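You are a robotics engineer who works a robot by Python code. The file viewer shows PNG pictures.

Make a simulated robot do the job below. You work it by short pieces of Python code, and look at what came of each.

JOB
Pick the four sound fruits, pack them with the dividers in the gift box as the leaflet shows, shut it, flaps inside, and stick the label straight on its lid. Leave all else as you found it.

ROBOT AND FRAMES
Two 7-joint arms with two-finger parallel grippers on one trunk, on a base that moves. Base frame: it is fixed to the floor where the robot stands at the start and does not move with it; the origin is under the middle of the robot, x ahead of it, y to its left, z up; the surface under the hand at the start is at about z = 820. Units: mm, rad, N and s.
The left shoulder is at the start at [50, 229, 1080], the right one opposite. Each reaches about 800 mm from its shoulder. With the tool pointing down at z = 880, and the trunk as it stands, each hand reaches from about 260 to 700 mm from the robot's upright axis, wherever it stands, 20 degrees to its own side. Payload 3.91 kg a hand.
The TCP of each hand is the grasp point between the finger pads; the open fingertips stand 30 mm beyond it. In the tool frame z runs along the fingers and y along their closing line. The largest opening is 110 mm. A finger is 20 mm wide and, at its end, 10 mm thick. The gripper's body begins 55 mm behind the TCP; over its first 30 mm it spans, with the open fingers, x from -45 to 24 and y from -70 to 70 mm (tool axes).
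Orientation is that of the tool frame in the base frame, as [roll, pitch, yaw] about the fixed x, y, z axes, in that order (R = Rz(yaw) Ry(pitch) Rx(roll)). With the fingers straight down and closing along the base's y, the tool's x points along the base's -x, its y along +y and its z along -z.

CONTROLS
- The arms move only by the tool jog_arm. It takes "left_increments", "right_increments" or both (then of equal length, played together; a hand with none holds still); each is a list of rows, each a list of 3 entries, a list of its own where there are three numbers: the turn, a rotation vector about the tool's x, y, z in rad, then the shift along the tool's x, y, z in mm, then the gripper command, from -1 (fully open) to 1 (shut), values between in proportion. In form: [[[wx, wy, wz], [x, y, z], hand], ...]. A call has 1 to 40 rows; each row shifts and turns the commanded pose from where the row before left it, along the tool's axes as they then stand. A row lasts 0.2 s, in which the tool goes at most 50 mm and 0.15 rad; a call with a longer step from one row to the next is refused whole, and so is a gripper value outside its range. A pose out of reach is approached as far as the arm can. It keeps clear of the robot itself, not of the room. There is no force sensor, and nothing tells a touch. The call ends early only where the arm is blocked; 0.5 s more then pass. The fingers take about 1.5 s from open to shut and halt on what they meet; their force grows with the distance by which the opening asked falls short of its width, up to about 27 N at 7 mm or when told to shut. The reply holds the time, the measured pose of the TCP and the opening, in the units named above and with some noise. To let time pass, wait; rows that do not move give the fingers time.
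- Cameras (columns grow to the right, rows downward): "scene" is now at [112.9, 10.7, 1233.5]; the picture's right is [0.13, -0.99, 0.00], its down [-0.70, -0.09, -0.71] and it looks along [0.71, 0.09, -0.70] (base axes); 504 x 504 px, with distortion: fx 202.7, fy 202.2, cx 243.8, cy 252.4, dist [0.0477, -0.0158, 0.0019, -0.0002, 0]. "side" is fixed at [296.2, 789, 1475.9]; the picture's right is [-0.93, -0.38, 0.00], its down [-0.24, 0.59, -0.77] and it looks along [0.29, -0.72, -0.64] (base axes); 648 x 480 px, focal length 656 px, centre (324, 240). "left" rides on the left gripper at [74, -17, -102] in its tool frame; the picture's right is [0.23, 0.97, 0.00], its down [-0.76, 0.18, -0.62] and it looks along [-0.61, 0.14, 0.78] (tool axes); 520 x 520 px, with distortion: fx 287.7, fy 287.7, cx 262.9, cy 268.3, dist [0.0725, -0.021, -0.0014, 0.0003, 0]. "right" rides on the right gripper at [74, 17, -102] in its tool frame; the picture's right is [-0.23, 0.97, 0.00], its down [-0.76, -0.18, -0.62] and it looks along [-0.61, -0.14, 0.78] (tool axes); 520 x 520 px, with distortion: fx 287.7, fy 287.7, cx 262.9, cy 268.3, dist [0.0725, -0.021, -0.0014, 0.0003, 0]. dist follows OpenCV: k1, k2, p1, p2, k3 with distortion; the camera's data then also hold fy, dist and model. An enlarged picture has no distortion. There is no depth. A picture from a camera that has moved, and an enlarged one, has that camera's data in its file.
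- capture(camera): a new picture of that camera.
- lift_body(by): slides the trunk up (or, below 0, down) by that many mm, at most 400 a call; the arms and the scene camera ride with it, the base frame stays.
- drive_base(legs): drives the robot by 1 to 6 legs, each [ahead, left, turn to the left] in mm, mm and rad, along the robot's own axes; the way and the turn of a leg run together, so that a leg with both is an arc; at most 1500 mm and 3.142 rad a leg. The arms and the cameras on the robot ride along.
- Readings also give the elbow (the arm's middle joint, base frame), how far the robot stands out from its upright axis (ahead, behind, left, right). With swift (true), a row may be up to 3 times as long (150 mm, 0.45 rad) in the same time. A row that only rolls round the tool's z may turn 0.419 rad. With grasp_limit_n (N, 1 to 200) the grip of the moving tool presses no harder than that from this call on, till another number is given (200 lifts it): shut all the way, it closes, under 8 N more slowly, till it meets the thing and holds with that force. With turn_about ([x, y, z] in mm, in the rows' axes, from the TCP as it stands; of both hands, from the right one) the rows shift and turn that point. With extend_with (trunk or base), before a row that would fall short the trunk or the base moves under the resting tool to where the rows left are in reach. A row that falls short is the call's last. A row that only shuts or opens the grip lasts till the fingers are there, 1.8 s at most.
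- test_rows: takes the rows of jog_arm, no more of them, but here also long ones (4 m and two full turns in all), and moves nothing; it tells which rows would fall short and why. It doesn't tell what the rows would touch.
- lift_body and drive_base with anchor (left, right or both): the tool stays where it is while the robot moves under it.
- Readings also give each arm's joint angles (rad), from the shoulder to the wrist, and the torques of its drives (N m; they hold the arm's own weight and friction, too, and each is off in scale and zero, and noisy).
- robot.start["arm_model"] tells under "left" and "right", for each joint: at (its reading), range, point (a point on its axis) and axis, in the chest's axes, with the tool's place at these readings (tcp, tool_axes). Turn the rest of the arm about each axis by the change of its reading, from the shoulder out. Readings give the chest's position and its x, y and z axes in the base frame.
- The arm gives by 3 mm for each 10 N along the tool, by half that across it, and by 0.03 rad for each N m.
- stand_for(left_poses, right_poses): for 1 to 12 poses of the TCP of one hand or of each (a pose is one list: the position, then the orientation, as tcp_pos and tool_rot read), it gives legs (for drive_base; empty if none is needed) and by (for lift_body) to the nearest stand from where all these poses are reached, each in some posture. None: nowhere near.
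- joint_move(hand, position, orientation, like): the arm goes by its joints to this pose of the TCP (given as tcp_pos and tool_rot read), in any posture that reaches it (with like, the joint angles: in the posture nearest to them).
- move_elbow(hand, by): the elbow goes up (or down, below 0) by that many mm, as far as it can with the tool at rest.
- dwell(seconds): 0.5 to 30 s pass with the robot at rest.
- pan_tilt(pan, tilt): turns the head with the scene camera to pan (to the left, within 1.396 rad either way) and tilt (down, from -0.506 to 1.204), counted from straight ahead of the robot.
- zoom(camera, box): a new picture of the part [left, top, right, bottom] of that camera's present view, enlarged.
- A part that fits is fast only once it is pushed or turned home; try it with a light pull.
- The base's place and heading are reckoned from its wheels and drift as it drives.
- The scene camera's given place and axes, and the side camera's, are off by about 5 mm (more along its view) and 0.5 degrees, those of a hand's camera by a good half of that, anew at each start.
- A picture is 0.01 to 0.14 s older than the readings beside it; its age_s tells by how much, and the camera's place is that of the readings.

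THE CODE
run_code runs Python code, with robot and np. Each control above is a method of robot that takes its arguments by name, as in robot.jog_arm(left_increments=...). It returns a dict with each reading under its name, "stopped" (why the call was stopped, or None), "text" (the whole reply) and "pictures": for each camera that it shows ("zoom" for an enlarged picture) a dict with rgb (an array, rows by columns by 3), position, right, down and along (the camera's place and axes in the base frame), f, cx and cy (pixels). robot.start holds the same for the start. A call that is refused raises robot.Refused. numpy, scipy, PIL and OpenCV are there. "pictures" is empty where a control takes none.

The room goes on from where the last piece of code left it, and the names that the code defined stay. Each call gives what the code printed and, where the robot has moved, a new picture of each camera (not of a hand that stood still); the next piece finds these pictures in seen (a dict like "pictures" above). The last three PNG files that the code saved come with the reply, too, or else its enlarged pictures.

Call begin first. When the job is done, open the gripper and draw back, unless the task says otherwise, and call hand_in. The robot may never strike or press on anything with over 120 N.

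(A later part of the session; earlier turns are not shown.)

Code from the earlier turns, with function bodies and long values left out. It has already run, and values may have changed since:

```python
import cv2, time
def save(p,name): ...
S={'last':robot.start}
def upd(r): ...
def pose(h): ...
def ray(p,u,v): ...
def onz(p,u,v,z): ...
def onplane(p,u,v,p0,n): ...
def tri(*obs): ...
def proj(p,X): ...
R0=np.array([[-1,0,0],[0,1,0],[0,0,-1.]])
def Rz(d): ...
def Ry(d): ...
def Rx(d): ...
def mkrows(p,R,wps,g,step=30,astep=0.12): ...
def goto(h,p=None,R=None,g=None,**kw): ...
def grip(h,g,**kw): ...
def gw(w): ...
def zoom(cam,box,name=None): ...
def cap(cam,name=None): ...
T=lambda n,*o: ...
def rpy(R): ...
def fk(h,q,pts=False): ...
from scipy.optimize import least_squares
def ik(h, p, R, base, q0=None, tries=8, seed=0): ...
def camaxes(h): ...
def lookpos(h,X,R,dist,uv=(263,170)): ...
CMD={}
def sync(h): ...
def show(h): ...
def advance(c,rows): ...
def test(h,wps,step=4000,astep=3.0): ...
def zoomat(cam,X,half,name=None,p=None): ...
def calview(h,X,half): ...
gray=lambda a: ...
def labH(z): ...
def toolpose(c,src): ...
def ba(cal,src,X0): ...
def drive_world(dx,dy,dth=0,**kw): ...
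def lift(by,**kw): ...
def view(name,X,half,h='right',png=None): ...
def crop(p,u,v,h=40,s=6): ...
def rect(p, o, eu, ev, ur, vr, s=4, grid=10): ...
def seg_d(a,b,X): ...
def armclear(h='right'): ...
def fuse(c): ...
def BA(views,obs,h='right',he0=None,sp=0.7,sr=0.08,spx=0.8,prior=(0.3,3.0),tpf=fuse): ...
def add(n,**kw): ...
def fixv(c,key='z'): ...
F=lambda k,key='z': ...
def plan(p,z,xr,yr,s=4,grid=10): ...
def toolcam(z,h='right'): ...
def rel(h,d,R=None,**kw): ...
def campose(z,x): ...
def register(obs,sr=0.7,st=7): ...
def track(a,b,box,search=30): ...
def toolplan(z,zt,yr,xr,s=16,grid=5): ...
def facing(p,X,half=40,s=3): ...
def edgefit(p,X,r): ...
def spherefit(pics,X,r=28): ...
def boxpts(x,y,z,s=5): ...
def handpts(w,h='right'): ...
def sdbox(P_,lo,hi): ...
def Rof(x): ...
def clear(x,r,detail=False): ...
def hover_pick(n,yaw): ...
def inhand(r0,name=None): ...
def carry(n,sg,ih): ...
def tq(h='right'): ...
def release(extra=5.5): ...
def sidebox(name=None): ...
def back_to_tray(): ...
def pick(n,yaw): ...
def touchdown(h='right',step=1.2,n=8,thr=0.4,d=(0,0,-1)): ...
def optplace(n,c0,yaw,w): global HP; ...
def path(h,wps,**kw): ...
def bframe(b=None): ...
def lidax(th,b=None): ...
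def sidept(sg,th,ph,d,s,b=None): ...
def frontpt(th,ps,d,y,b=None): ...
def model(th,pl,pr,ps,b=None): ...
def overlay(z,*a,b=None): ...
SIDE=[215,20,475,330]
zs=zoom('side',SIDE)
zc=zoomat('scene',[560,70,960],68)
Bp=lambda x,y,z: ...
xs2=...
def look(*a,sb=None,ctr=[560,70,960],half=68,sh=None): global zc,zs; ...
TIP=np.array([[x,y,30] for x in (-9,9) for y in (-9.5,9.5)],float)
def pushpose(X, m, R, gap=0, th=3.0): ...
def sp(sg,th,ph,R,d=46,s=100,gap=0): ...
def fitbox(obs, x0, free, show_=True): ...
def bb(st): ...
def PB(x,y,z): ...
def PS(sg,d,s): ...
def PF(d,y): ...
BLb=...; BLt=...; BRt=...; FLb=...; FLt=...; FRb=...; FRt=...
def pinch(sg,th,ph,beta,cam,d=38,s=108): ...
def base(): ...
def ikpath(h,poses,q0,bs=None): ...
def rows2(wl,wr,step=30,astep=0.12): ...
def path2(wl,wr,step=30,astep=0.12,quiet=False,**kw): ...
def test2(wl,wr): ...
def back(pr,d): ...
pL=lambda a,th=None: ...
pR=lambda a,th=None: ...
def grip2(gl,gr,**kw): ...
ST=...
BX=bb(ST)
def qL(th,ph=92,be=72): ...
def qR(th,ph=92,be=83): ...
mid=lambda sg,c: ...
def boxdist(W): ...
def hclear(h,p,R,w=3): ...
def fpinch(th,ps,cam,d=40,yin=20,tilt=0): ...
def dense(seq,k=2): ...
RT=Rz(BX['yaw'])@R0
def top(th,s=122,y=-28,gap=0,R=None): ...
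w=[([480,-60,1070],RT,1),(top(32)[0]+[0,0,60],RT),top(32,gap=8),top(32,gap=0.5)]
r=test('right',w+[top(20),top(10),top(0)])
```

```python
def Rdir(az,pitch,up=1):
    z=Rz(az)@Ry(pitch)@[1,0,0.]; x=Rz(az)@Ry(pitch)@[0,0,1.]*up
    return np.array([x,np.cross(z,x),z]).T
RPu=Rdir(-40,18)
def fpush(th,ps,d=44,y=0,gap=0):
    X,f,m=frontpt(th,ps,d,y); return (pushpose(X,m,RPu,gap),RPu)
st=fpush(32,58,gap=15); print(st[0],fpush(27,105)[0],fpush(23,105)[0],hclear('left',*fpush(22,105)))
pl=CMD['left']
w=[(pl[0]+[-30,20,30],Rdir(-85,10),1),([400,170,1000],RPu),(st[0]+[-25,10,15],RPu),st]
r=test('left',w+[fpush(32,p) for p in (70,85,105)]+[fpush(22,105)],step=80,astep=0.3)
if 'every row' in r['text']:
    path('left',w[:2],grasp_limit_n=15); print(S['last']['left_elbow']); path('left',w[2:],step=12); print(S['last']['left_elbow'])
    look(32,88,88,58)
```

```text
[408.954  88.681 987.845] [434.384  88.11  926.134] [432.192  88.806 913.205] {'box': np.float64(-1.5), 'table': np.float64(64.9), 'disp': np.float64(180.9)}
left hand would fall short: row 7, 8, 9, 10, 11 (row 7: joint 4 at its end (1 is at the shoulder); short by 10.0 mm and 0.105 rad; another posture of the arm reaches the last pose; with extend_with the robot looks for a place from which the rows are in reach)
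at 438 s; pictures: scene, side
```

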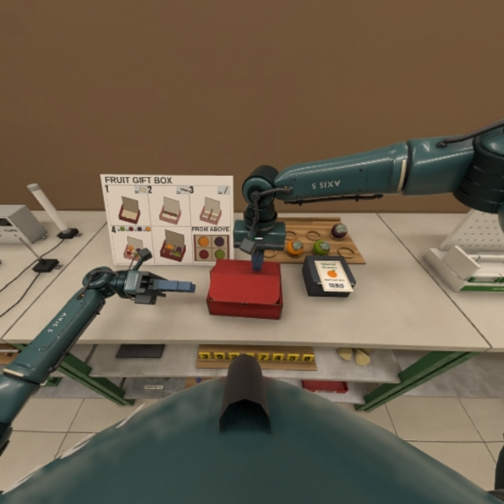

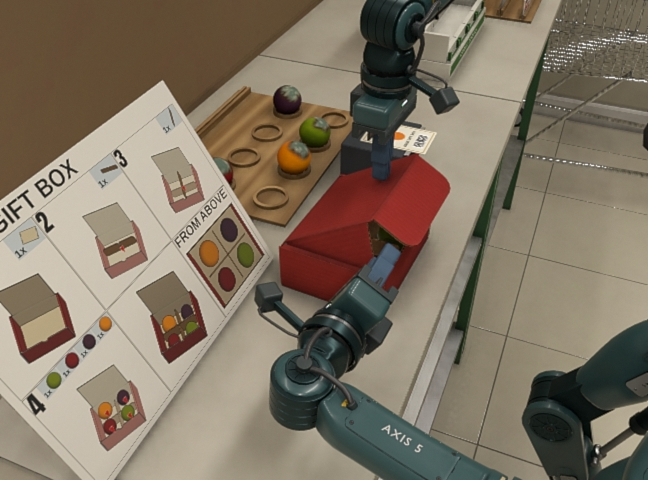

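```python
RPu=Rdir(-55,12)
def fpush(th,ps,d=40,y=3,gap=0):
    X,f,m=frontpt(th,ps,d,y); return (pushpose(X,m,RPu,gap),RPu)
st=fpush(32,58,gap=12); print(st[0],fpush(27,105)[0],fpush(23,105)[0],hclear('left',*fpush(22.5,105)))
w=[(pl[0]+[-10,20,20],Rdir(-85,8),1),([425,205,995],Rdir(-65,10)),(st[0]+[-4,20,10],RPu),st]
r=test('left',w+[fpush(32,p) for p in (70,85,105)]+[fpush(22,105)],step=80,astep=0.3)
if 'every row' in r['text']:
    path('left',w[:2],grasp_limit_n=15); print(S['last']['left_elbow']); path('left',w[2:],step=12); print(S['last']['left_elbow'])
    look(32,88,88,58)
```

```text
[416.168  98.639 984.024] [439.783  97.409 933.117] [438.028  98.11  919.524] {'box': np.float64(8.8), 'table': np.float64(65.3), 'disp': np.float64(188.7)}
every row is in reach
left t 441.0 pos [425.8 205.  997.5] d [ 0.8 -0.   2.5] dR [0.25 0.44 0.42] grip 0.3 q [-0.12  0.58 -0.04  2.23 -1.56  0.93 -0.87] stopped None
[80.4, 471.4, 929.5]
left t 443.5 pos [417.1  98.4 985.8] d [ 0.9 -0.2  1.8] dR [0.02 0.3  0.33] grip 0.3 q [-0.12  0.28 -0.36  2.34 -2.33  0.85 -0.49] stopped None
[75.9, 381.3, 888.9]
at 443 s; pictures: scene, left, side, a.png, b.png
```

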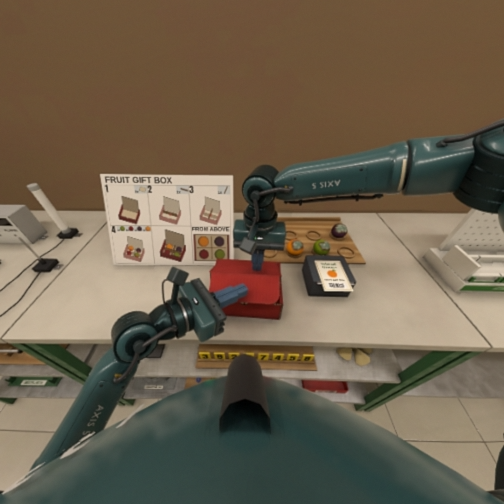

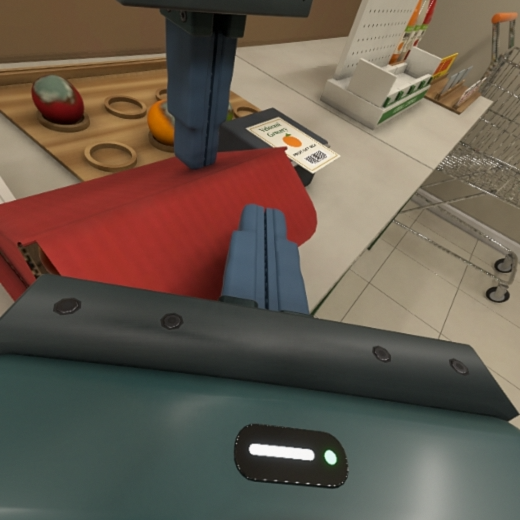

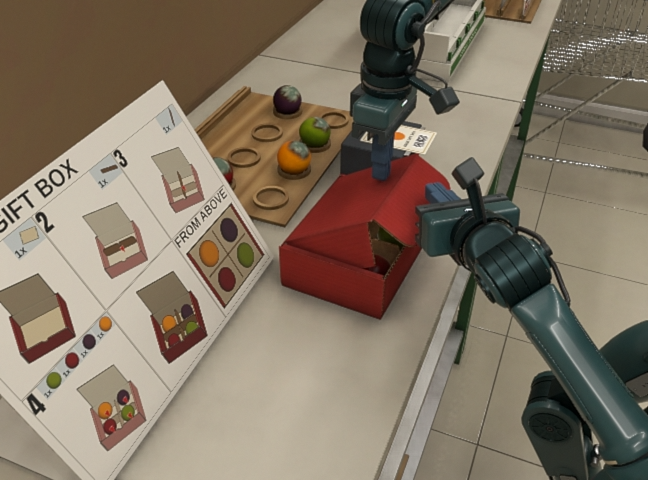

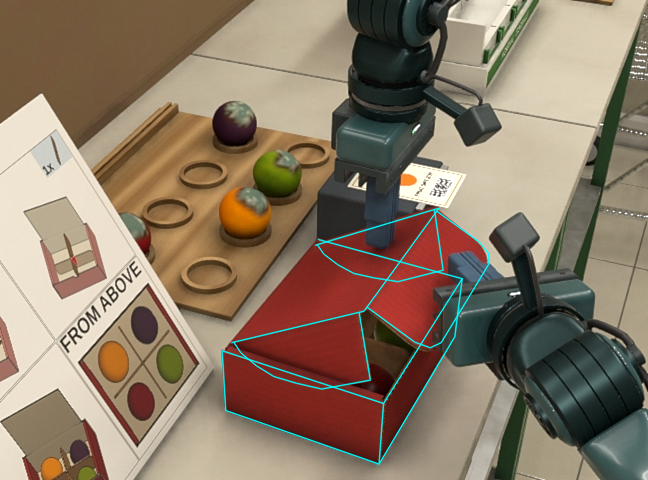

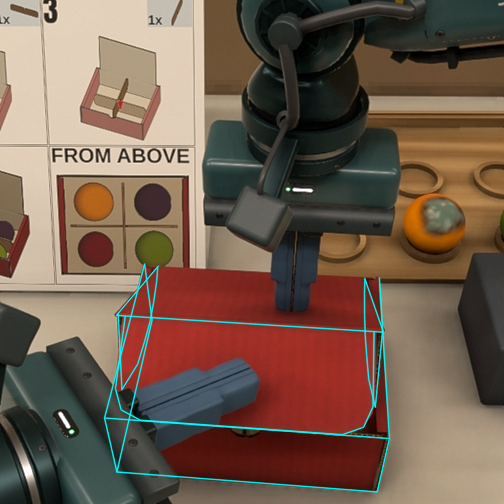

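```python
CMD['left']=(CMD['left'][0]+[0.7,-0.2,1.6],CMD['left'][1])
path('left',[fpush(32,p) for p in (58,64,70,76,82,88)],step=3); print(tq('left'),S['last']['left_elbow'])
look(32,88,88,88); zoomat('right',frontpt(32,88,50,0)[0],200,'c.png');
```

```text
left t 446.9 pos [434.3  96.8 956.9] d [ 0.7 -0.3  0.5] dR [-0.07  0.24  0.04] grip 0.3 q [-0.1   0.29 -0.38  2.22 -2.26  0.77 -0.57] stopped None
[ 3.29 -0.41  2.01  3.3   0.1  -0.71  0.09] [79.3, 385.4, 889.4]
at 447 s; pictures: scene, left, side, a.png, b.png, c.png
```

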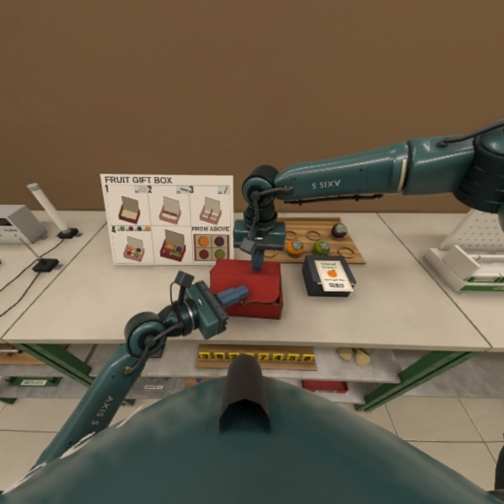

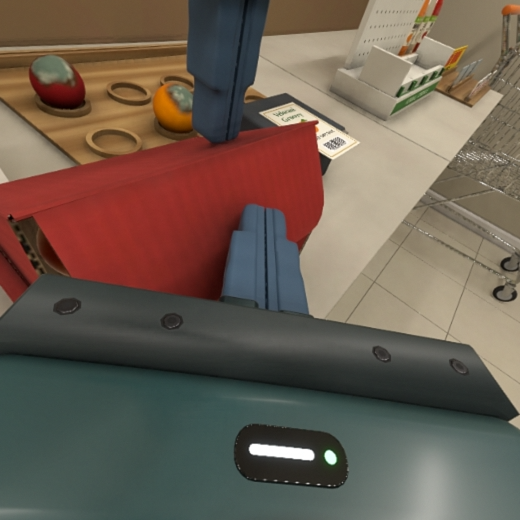

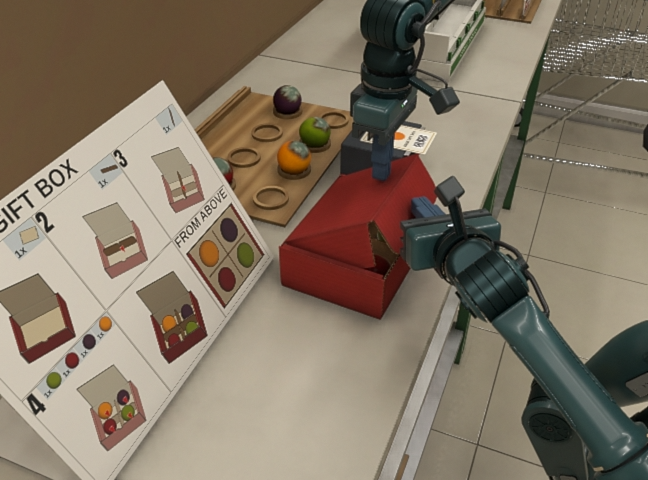

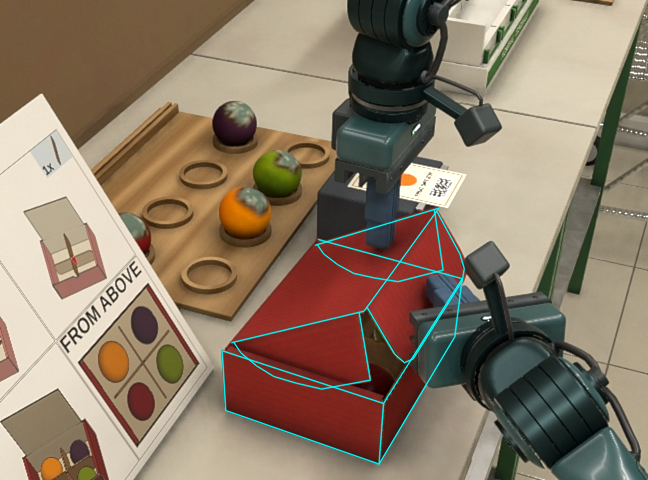

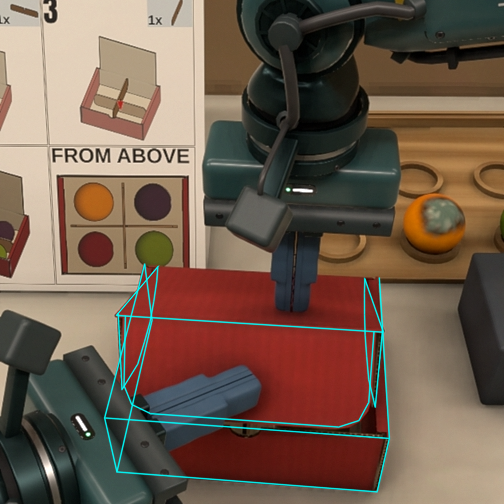

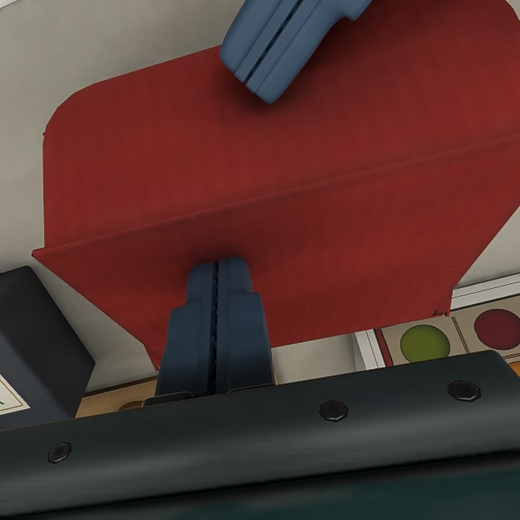

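```python
seq=[(31.5,92),(31,96),(30.5,100),(30,103),(29,106)]
path2([fpush(t,p) for t,p in seq],[top(t) for t,p in seq],step=2.5); print(tq('left'),tq('right'))
look(29,88,88,106,ctr=[490,70,910],half=45,sh=60); zoomat('right',frontpt(29,106,66,-40)[0],110,'c.png');
```

```text
left t 449.4 pos [441.7  97.8 940.3] d [0.1 0.7 1.7] dR [-0.05  0.21  0.38] grip 0.3 q [-0.09  0.3  -0.4   2.16 -2.22  0.72 -0.63] stopped None
right t 449.4 pos [508.9  45.1 985.7] d [-0.5  0.4 -0.1] dR [ 0.25 -0.14 -0.22] grip 0.5 q [ 1.82  0.28 -1.94  1.58 -1.32  1.27 -1.84] stopped None
[ 3.37 -1.64  1.89  3.82  0.08 -0.65  0.18] [14.23 -0.03  6.55 -0.69  0.1  -0.07  0.03]
at 449 s; pictures: scene, right, left, side, a.png, b.png, c.png
```

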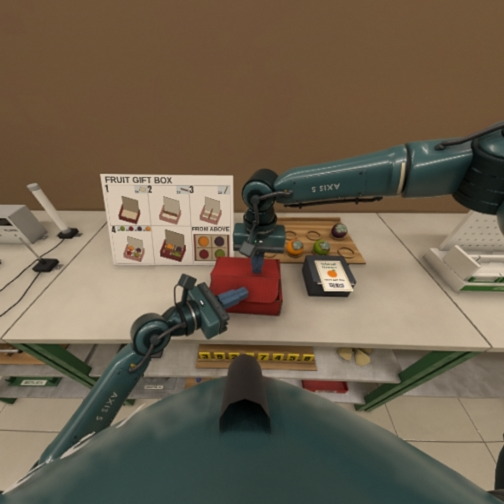

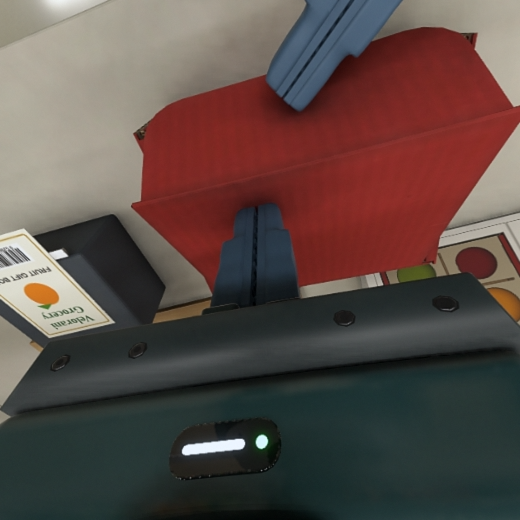

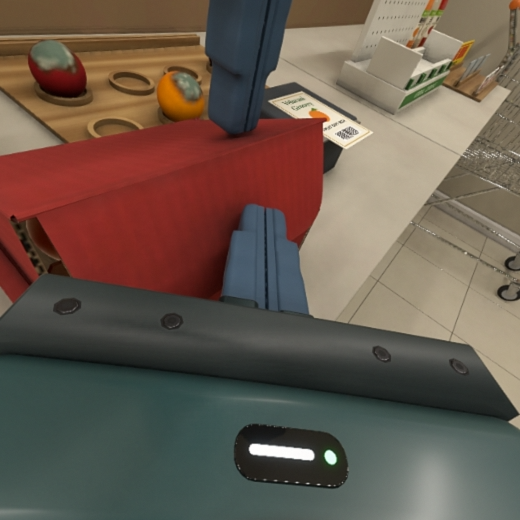

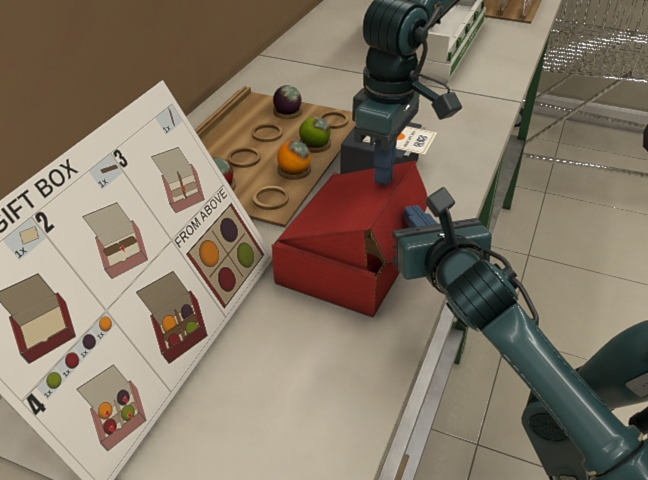

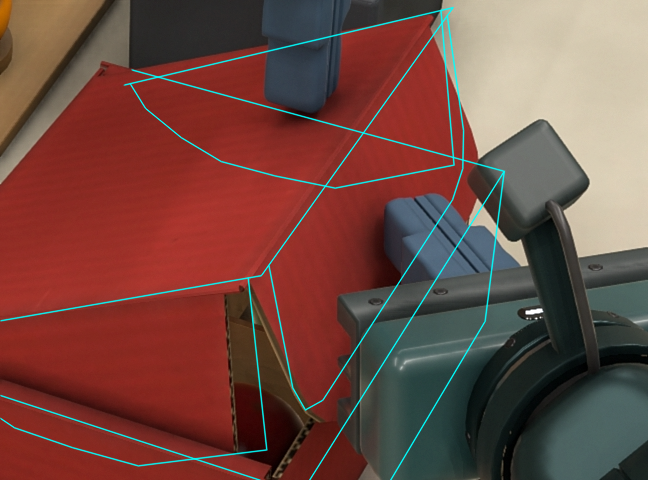

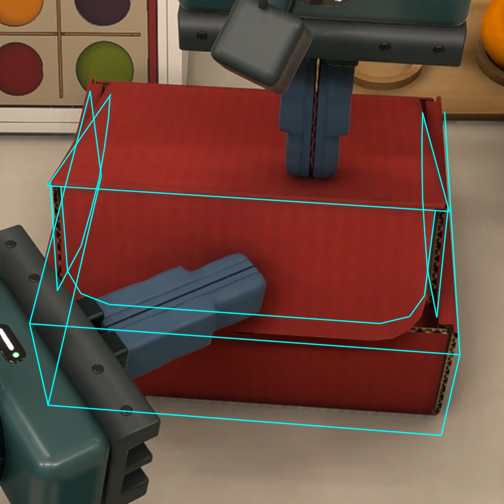

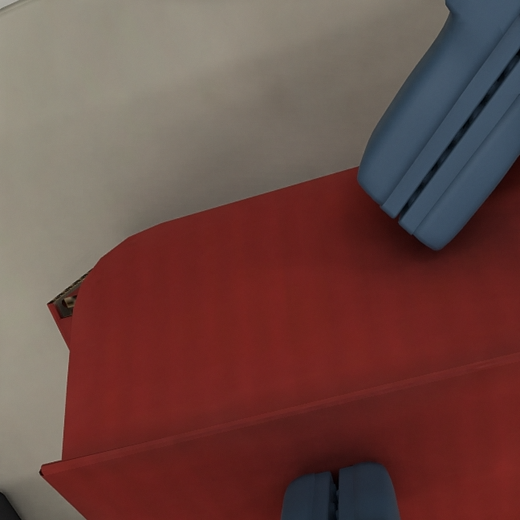

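```python
zc1,zs1=zc,zs
look()
save(np.hstack([crop(zs,255,415,45,5),crop(zs,355,375,60,4)[:450]]),'c.png')
```

```text
at 449 s; pictures: a.png, b.png, c.png
```

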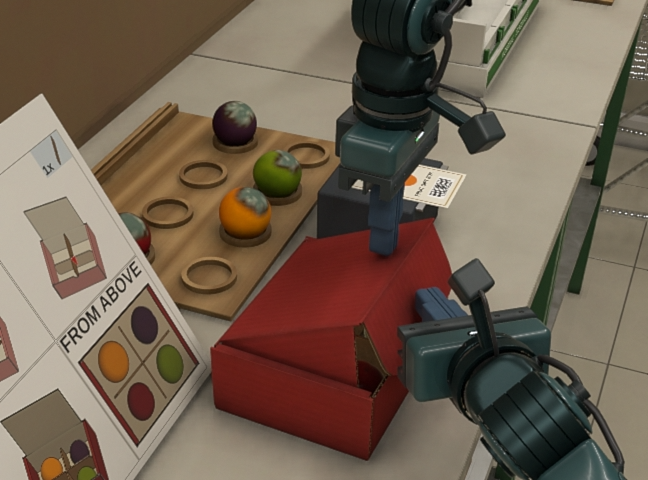

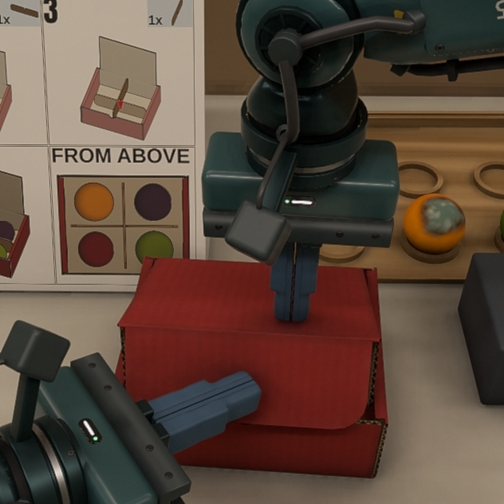

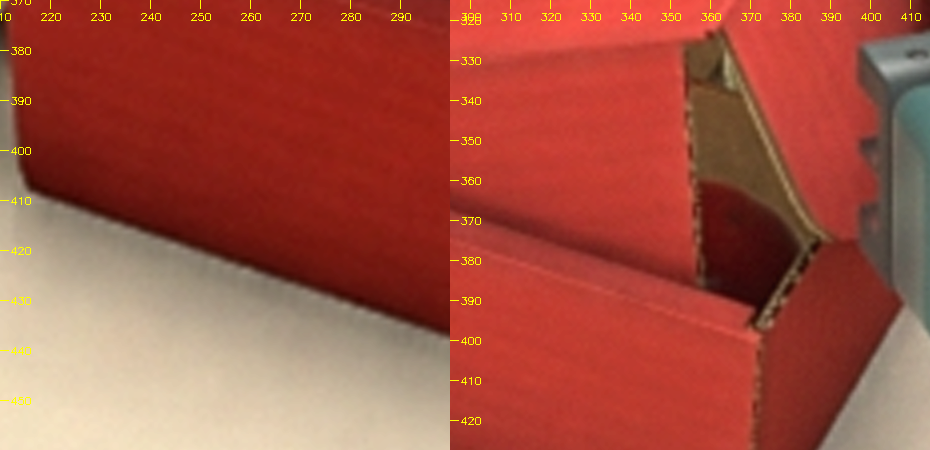

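```python
rp=fixv(dict(z=cap('right'),r=S['last'],h='right'))
ST=fitbox([(zs,FLt,(372,399)),(zs,FLb,(368,460)),(zs,BLb,(215,408)),(zs,BLt,(212,344)),(zs,BRt,(308,237)),(zc,FRt,(388,421)),(zc,FRb,(376,478)),(zc,BRt,(377,268)),(zc,BLt,(143,258)),(zs,PS(1,0,149),(361,324)),(zs,PS(-1,0,149),(435,219)),(zc,PS(1,0,149),(119,326)),(zc,PS(-1,0,149),(382,340)),(zc,PF(66.5,-63),(340,428)),(zc,PF(48,-81.5),(366,406)),(rp,PF(66.5,-63),(172,103)),(rp,PF(66.5,63),(423,28)),(rp,FRt,(134,134)),(rp,FLt,(477,33)),(rp,PS(-1,0,149),(132,204))],dict(ST,th=27,pl=88,pr=88,ps=90),['x','y','yaw','th','ps'])
BX=bb(ST); print(CMD['left'][0],CMD['right'][0])
def lidcoords(X,th):
    o,es,ey,en=lidax(th); d=X-o; return np.array([d@es,d@ey,d@en])
W=TIP@CMD['right'][1].T+CMD['right'][0]; print([lidcoords(w,ST['th']).round(1) for w in W])
W=TIP@CMD['left'][1].T+CMD['left'][0]; X,f,m=frontpt(ST['th'],ST['ps'],0,0); print([np.round([(w-X)@f,(w-X)@m],1) for w in W]); print('tip',frontpt(ST['th'],ST['ps'],66.5,0)[0])
```

```text
{'x': 617.8, 'y': 65.2, 'yaw': -4.1, 'th': 26.2, 'pl': 88.0, 'pr': 88.0, 'ps': 87.9} res [  1.   0.   1.   0.   1.  -0.   0.   4.  -1.  -0.   1.   3.   1.   0.  -0.  -0.   2.  -2.  -0.  -1.  -1.  -0.   0.  -0.  -1.   0.  -3.   1.   0.  -0.   5.
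  -3. -12.   0.  -1.   0.   1.   0.   0.   3.]
[441.615  97.144 938.64 ] [509.395  44.68  985.793]
[array([115.1, -37.7, -12.2]), array([114.9, -18.7, -12.3]), array([131.2, -37.6,  -4.3]), array([131. , -18.6,  -4.4])]
[array([41.2, -0.2]), array([ 48.2, -13.2]), array([24.6, -6.4]), array([ 31.6, -19.4])]
tip [453.064  76.885 901.252]
at 449 s; pictures: none, as the robot has not moved
```

```python
RT=Rz(BX['yaw'])@R0; SS=55
r=test('right',[top(34,s=SS,y=-8,gap=10),top(15,s=SS,y=-8)])
path('right',[(CMD['right'][0]+[0,0,18],RT),top(34,s=95,y=-15,gap=8),top(34,s=SS,y=-8,gap=6),top(34,s=SS,y=-8)],step=8); t_free=tq()
path('left',[fpush(t,p,d=43) for t,p in [(28,85),(30,81),(32,77),(34,72)]],step=3); print(t_free,tq())
look(34,88,88,72)
```

```text
every row is in reach
right t 453.2 pos [583.3  59.9 958.8] d [0.9 0.2 1.5] dR [ 0.25 -0.19 -0.05] grip 0.5 q [ 1.69  0.12 -1.92  1.16 -1.32  1.31 -2.09] stopped None
left t 455.9 pos [435.8  95.5 969. ] d [ 0.1 -1.   0.7] dR [0.   0.32 0.22] grip 0.3 q [-0.08  0.28 -0.38  2.24 -2.29  0.81 -0.53] stopped None
[16.07  0.69  5.63 -0.7   0.02 -0.14  0.02] [15.42  0.09  5.63 -1.05  0.07 -0.03  0.  ]
at 456 s; pictures: scene, right, left, side, a.png, b.png
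```

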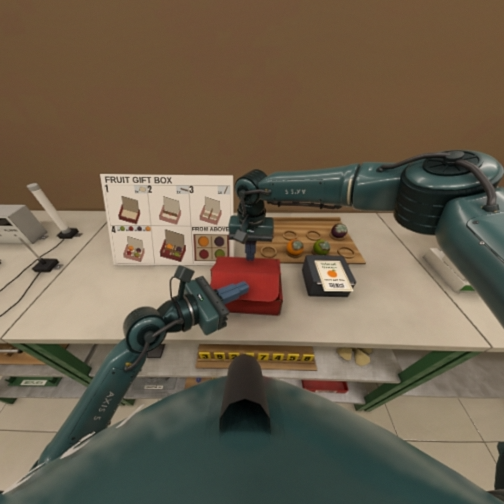

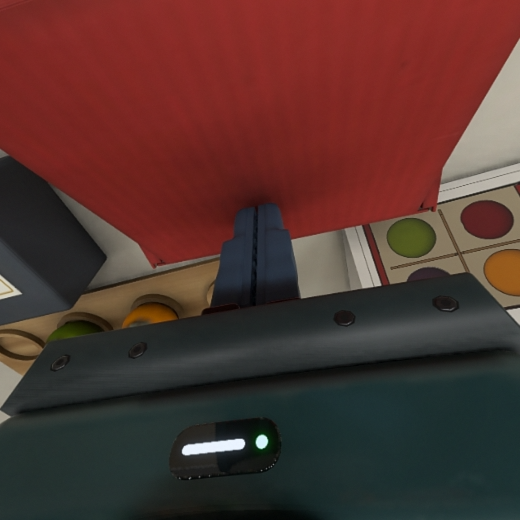

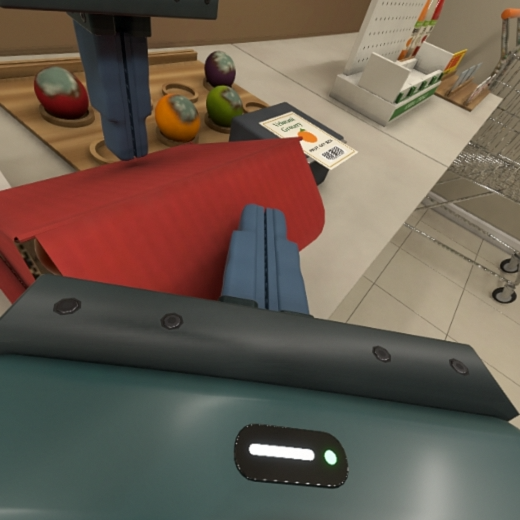

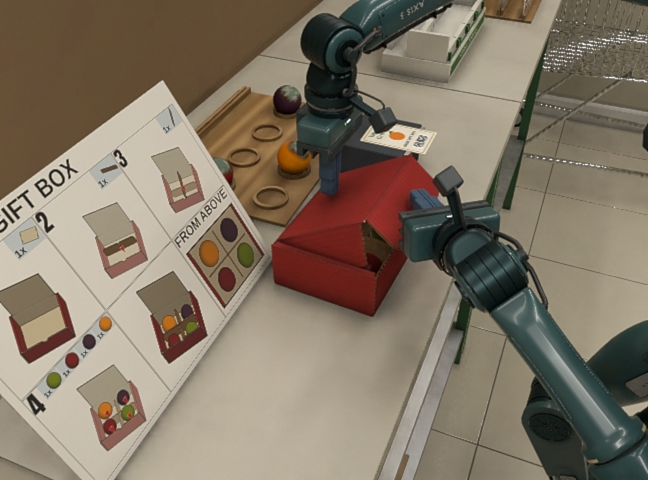

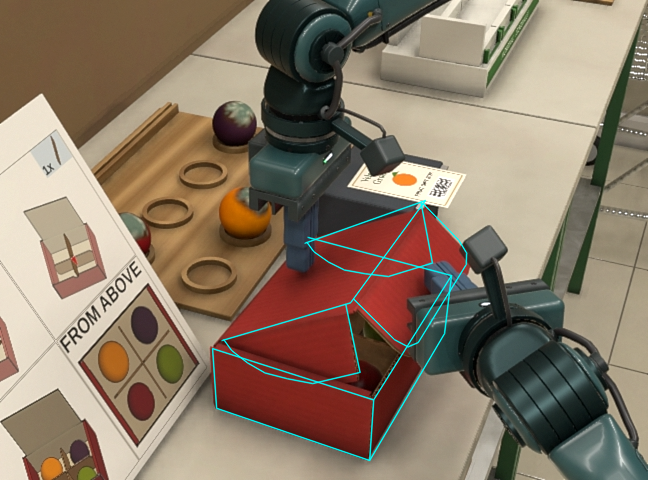

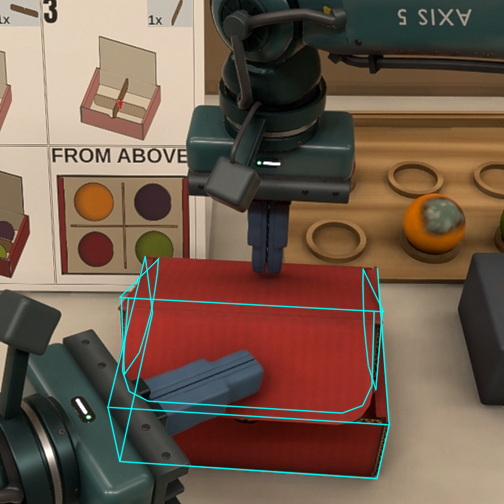

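```python
def lidangle(ref,th0,uv,pt=None):
    z=campose(zoom('side',SIDE),xs2); d=track(ref,z,(uv[0]-10,uv[1]-10,uv[0]+10,uv[1]+10),search=35); u=np.array(uv)+d[:2]
    return u,d[2],z
def th_of(u,z):
    s=least_squares(lambda t: proj(z,sidept(-1,t[0],88,0,149)[0])-u,[30.]); return s.x[0].round(1),np.abs(s.fun).max().round(1)
ref=zs; save(crop(zs,420,215,30,8),'c.png'); t0=tq()
for t in (32.5,31,29.5,28,26.5):
    path('right',[top(t,s=SS,y=-8)],quiet=True); u,c,z=lidangle(ref,32,(426,210)); print(t,S['last']['right_tcp_pos'],(tq()-t0)[:4].round(1),u,c,th_of(u,z))
look(30,88,88,72)
```

```text
32.5 [580.8, 59.9, 957.1] [-0.3  0.3 -0.2  0. ] [426.03 209.97] 1.0 (np.float64(30.5), np.float64(3.1))
31 [580.8, 59.7, 956.0] [-0.4  0.2  0.  -0.1] [426.04 209.97] 1.0 (np.float64(30.5), np.float64(3.1))
29.5 [579.6, 59.6, 955.4] [-0.2  0.5 -0.2  0.3] [426.05 209.98] 1.0 (np.float64(30.5), np.float64(3.1))
28 [579.6, 59.6, 955.3] [-2.2 -1.3 -0.6  1.1] [426.06 210.01] 1.0 (np.float64(30.5), np.float64(3.1))
26.5 [578.5, 60.4, 953.7] [-2.3 -0.9 -0.5  1.1] [426.06 210.02] 0.99 (np.float64(30.4), np.float64(3.1))
at 458 s; pictures: scene, right, side, c.png, a.png, b.png
```

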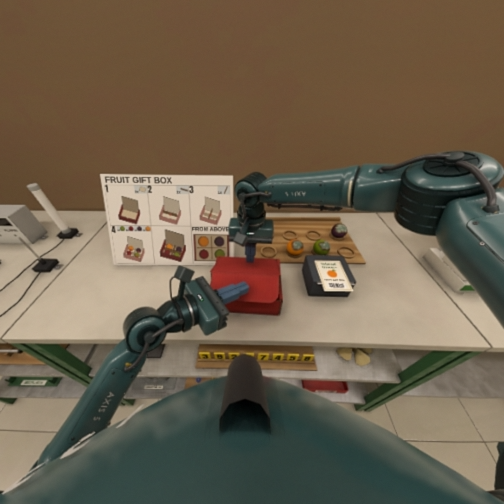

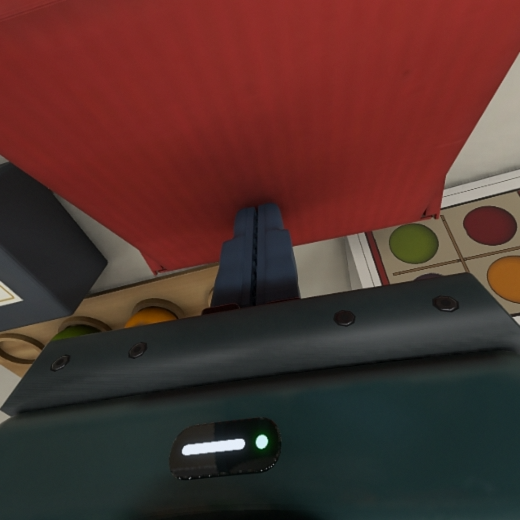

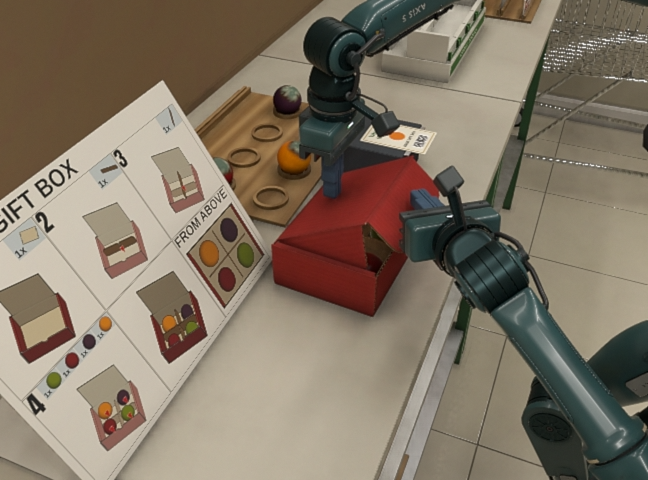

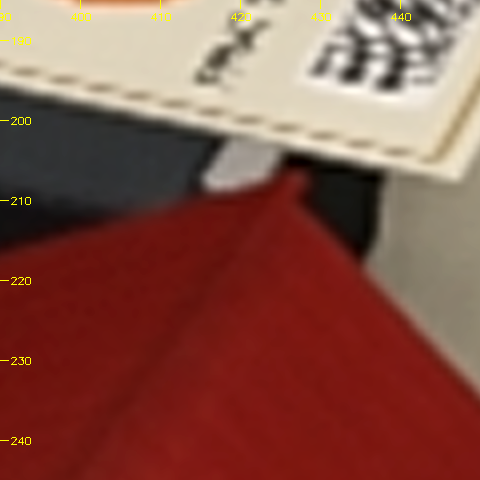

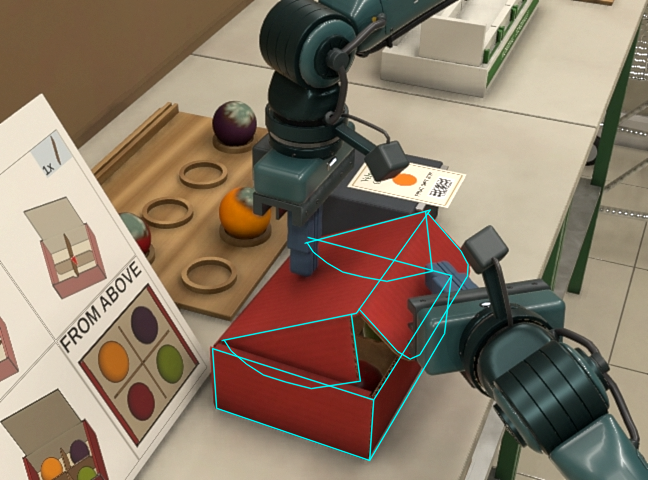

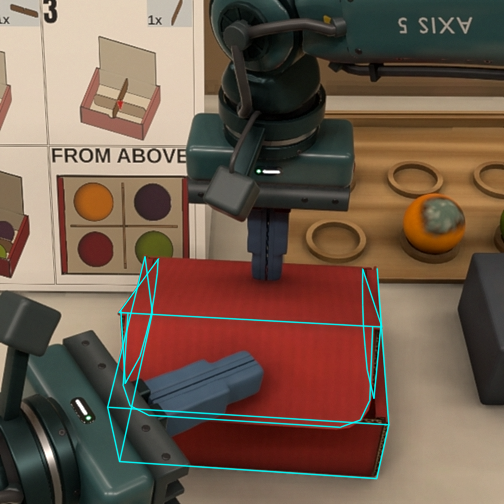

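```python
path('left',[fpush(33,58,d=43,gap=10)],step=4,quiet=True)
def corner(z,guess):
    # follow the lid's right front corner by its red outline
    im=z['rgb'].astype(int); red=(im[...,0]>1.8*im[...,1])&(im[...,0]>60); ys,xs_=np.nonzero(red[170:260,395:475]); k=(xs_*0.35-ys).argmax(); return np.array([xs_[k]+395,ys[k]+170])
def lidth():
    z=campose(zoom('side',SIDE),xs2); u=corner(z,None); return th_of(u+[0,1.0],z)
print(lidth())
path('right',[top(42,s=SS,y=-8)],step=2,quiet=True); t0=tq(); print(lidth(),t0)
for t in (38,35,33,31,29,27):
    path('right',[top(t,s=SS,y=-8)],step=1.5,quiet=True); a=lidth(); print(t,S['last']['right_tcp_pos'],(tq()-t0)[:4].round(1),a)
    if a[0]<33.5: break
look(a[0],88,88,58)
```

```text
(np.float64(44.0), np.float64(0.1))
(np.float64(44.0), np.float64(0.1)) [15.52 -0.14  5.84 -1.21  0.14  0.04 -0.05]
38 [583.6, 61.2, 960.6] [-0.1  0.  -0.4 -0.1] (np.float64(43.8), np.float64(0.8))
35 [582.5, 60.5, 960.3] [-0.5  0.8 -0.3  0.3] (np.float64(44.0), np.float64(0.1))
33 [581.7, 60.6, 957.6] [ 0.2  0.8 -0.3  0.5] (np.float64(44.0), np.float64(0.1))
31 [580.0, 60.7, 955.4] [-0.3  0.7 -0.2  0.5] (np.float64(44.0), np.float64(0.1))
29 [578.3, 59.9, 954.0] [-0.3  0.8 -0.4  0.4] (np.float64(44.0), np.float64(0.1))
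27 [579.1, 61.0, 955.0] [-1.1  0.5 -0.9  1.2] (np.float64(44.0), np.float64(0.1))
at 466 s; pictures: scene, left, side, a.png, b.png
```

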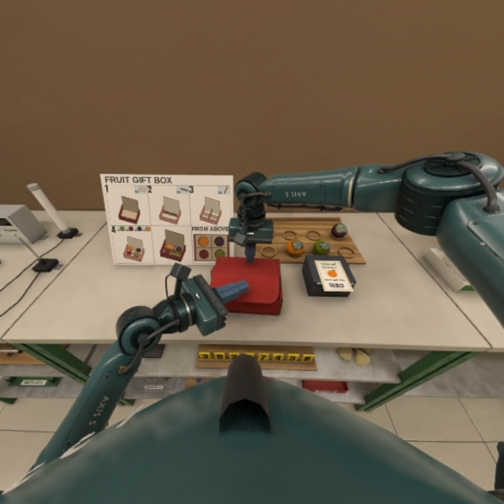

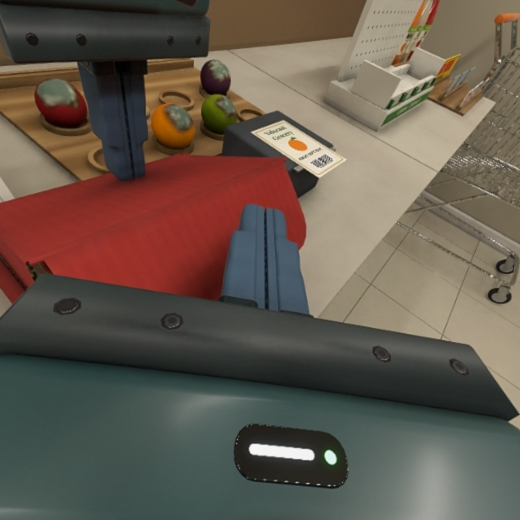

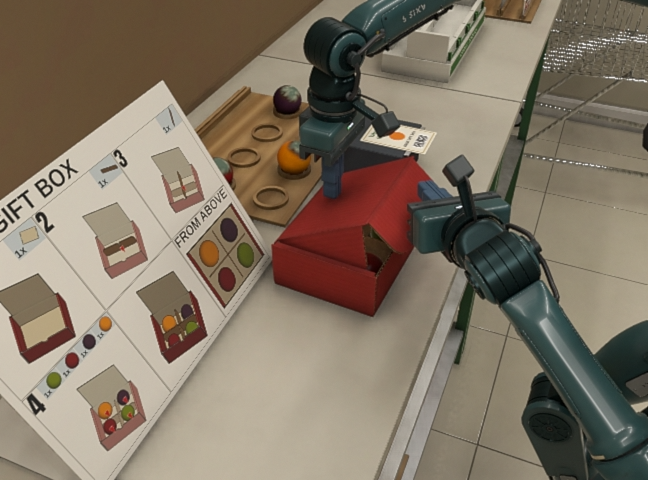

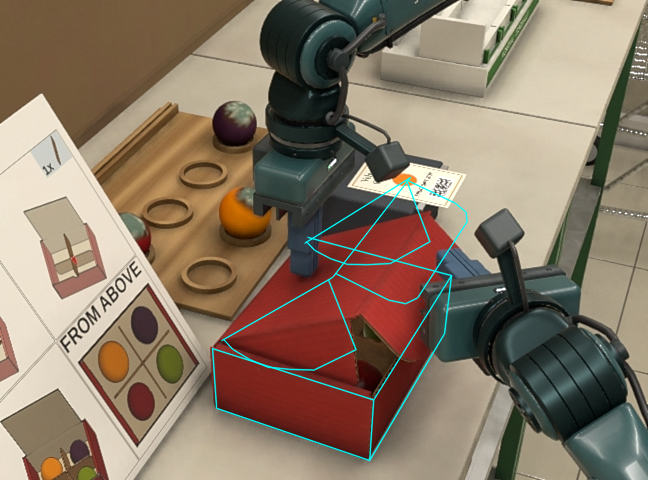

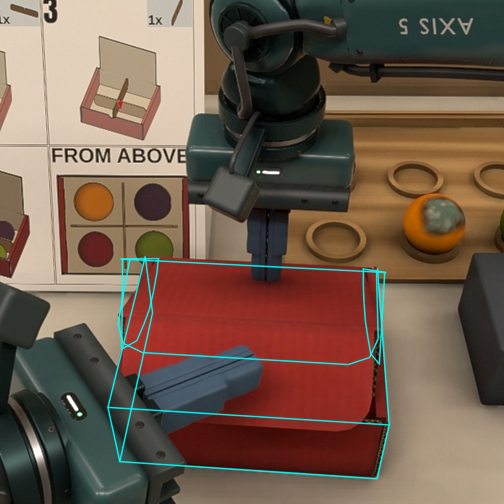

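```python
def corner(z,guess=None):
    im=z['rgb'].astype(int); red=(im[...,0]>2.2*im[...,1])&(im[...,0]>60)&(im[...,1]<70); red=cv2.morphologyEx(red.astype(np.uint8),cv2.MORPH_OPEN,np.ones((2,2))); ys,xs_=np.nonzero(red[195:300,395:475]); k=(xs_*0.6-ys).argmax(); return np.array([xs_[k]+395,ys[k]+195])
a0=lidth(); print(a0)
for t in (25.5,24,22.5,21,19.5,18):
    path('right',[top(t,s=SS,y=-8)],step=1.5,quiet=True); a=lidth(); print(t,S['last']['right_tcp_pos'],(tq()-t0)[:4].round(1),a)
    if a[0]<a0[0]-0.6: break
TOPC=t
look(a[0],88,88,58)
```

```text
(np.float64(28.9), np.float64(1.9))
25.5 [577.4, 60.3, 952.9] [-2.   0.1 -1.   1.2] (np.float64(27.6), np.float64(1.3))
at 467 s; pictures: scene, side, a.png, b.png
```

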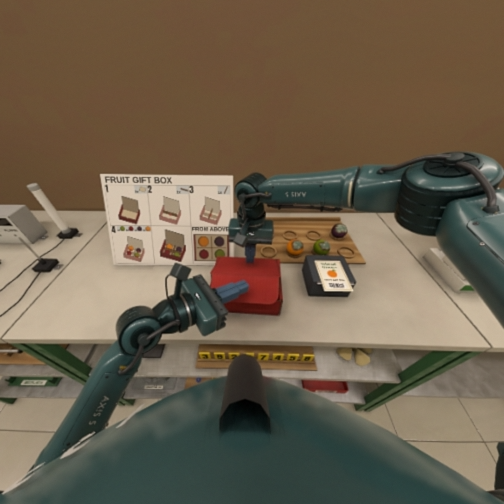

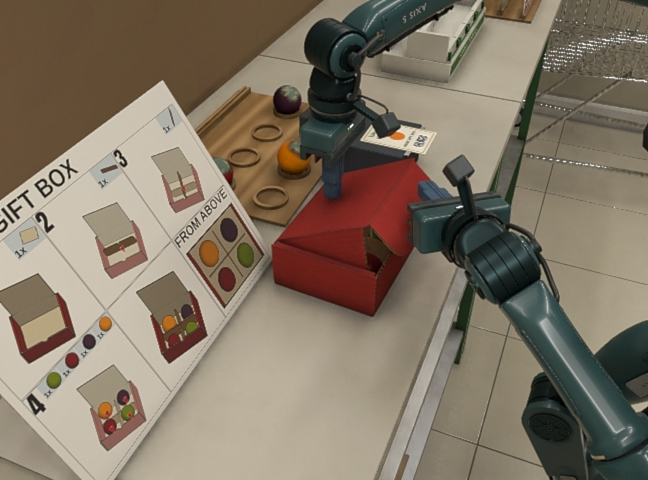

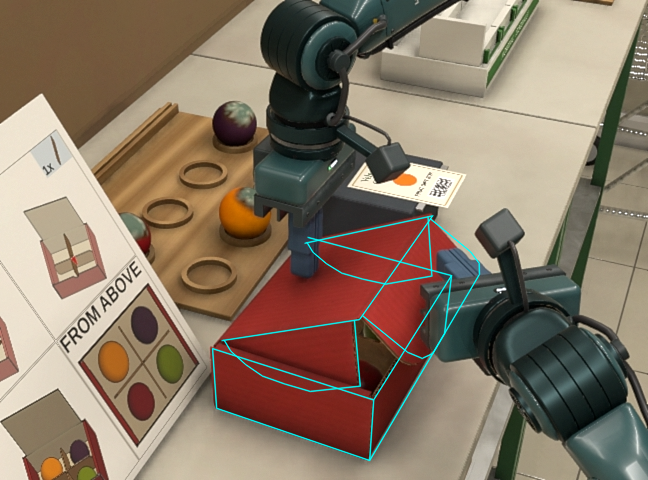

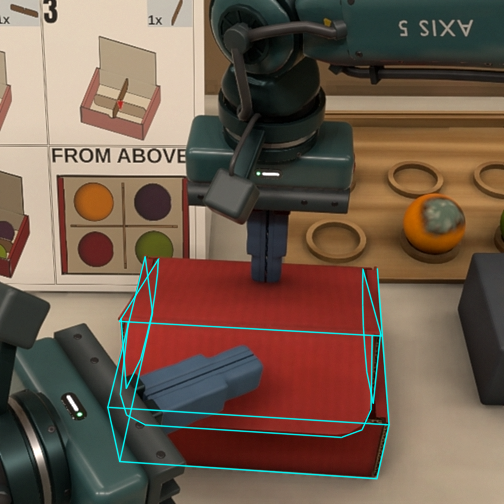

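```python
bs=Bp(3+10+5,0,-2); print(bs)
r=test('right',[(CMD['right'][0]+[0,0,25],RT),(bs+[0,0,75],RT),(bs,RT)])
if 'every row' in r['text']:
    path('right',[(CMD['right'][0]+[0,0,25],RT)],step=8,quiet=True); print(lidth())
    path('right',[(bs+[0,0,75],RT,gw(60))],step=12,quiet=True); grip('right',gw(60))
    path('right',[(bs,RT)],step=10); print(lidth(),tq())
    a=lidth(); look(a[0],88,88,66); zoomat('side',Bp(0,0,-10),45,'c.png')
```

```text
[635.801  63.927 892.   ]
every row is in reach
(np.float64(27.6), np.float64(1.3))
right t 469.5 pos [634.6  64.8 967.2] d [-1.2  0.9  0.2] dR [-0.09  0.06 -0.16] grip 60.4 q [ 1.63 -0.04 -1.88  0.74 -1.3   1.4  -2.32] stopped None
right t 471.5 pos [635.2  64.7 892.3] d [-0.6  0.8  0.3] dR [-0.09  0.06 -0.16] grip 60.4 q [ 1.49 -0.08 -1.92  0.63 -1.34  1.31 -2.36] stopped None
(np.float64(27.7), np.float64(2.1)) [16.26 -0.79  3.69 -0.89  0.03 -0.1   0.01]
at 472 s; pictures: scene, right, side, a.png, b.png, c.png
```

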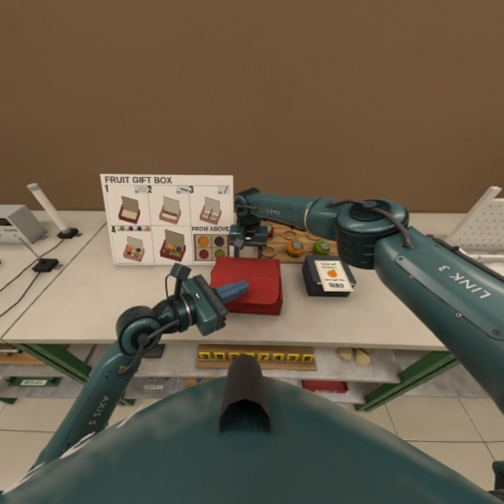

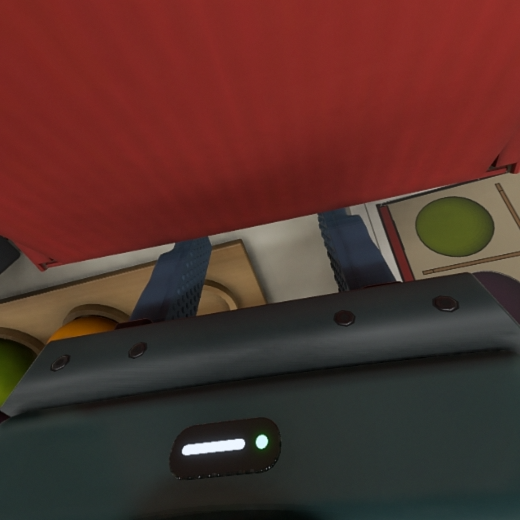

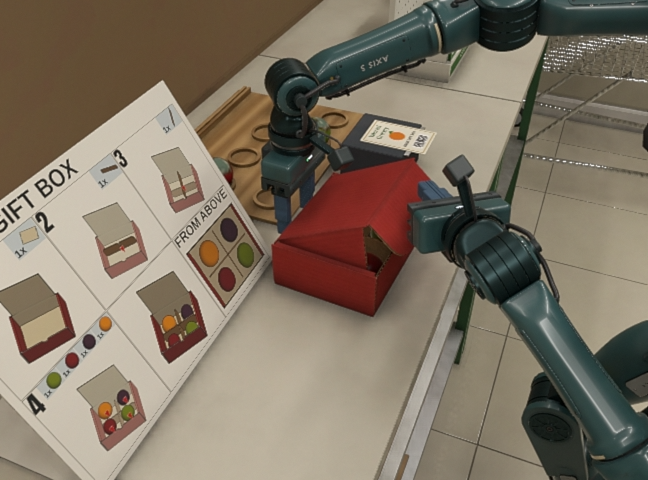

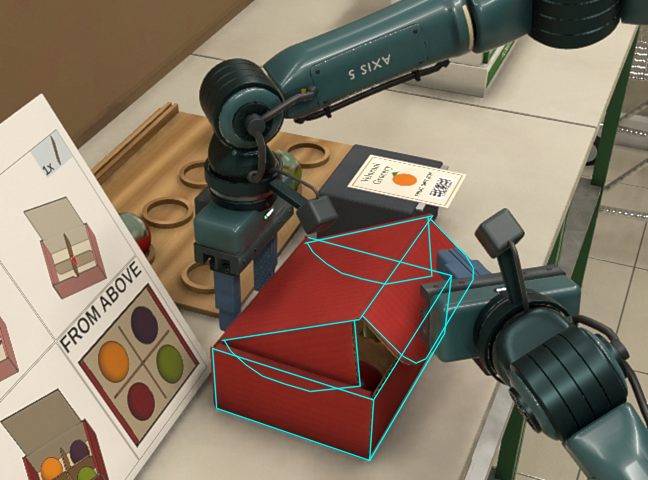

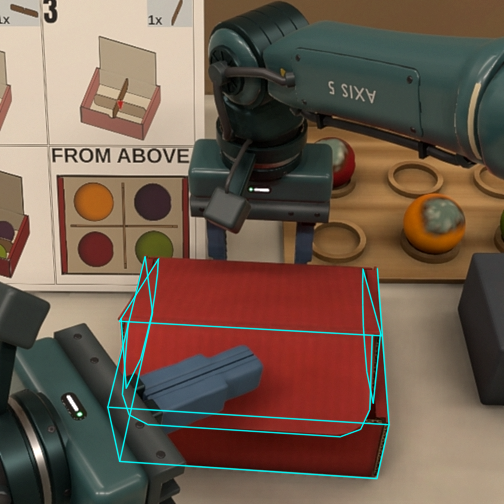

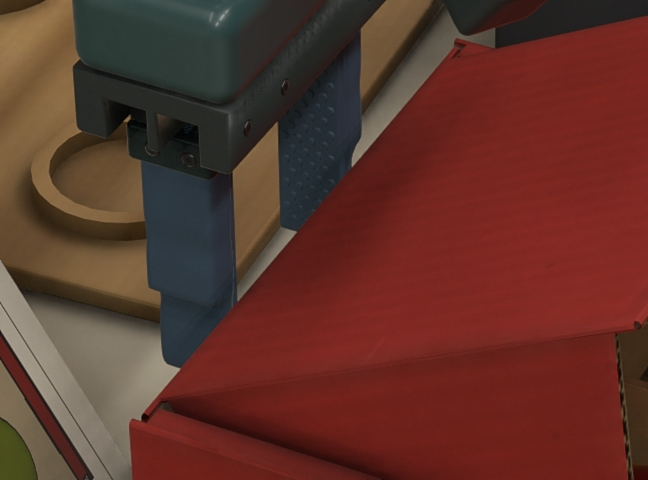

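```python
path('right',[(Bp(3+10-1,0,-2),RT)],step=2)
BX['x']-=0.5
path('left',[fpush(28,66,gap=6),fpush(28,70)],step=4,quiet=True); print(lidth())
for t,p in [(28.5,78),(29.5,86),(30,93),(30,99)]:
    path('left',[fpush(t,p)],step=2.5,quiet=True); print(t,p,lidth(),tq('left')[:4])
a=lidth(); look(a[0],88,88,99,ctr=[490,70,910],half=45,sh=60)
```

```text
right t 472.4 pos [631.1  63.5 893.2] d [ 1.3 -0.9  1.2] dR [-0.11 -0.22 -0.22] grip 60.2 q [ 1.5  -0.06 -1.92  0.69 -1.35  1.3  -2.33] stopped None
(np.float64(28.0), np.float64(1.3))
28.5 78 (np.float64(29.0), np.float64(2.3)) [ 3.98 -1.17  2.22  3.86]
29.5 86 (np.float64(29.4), np.float64(1.9)) [ 4.16 -1.47  1.98  3.47]
30 93 (np.float64(29.7), np.float64(1.5)) [ 4.5  -1.47  2.61  3.81]
30 99 (np.float64(29.7), np.float64(1.5)) [ 4.45 -1.33  2.31  3.17]
at 478 s; pictures: scene, right, left, side, a.png, b.png
```

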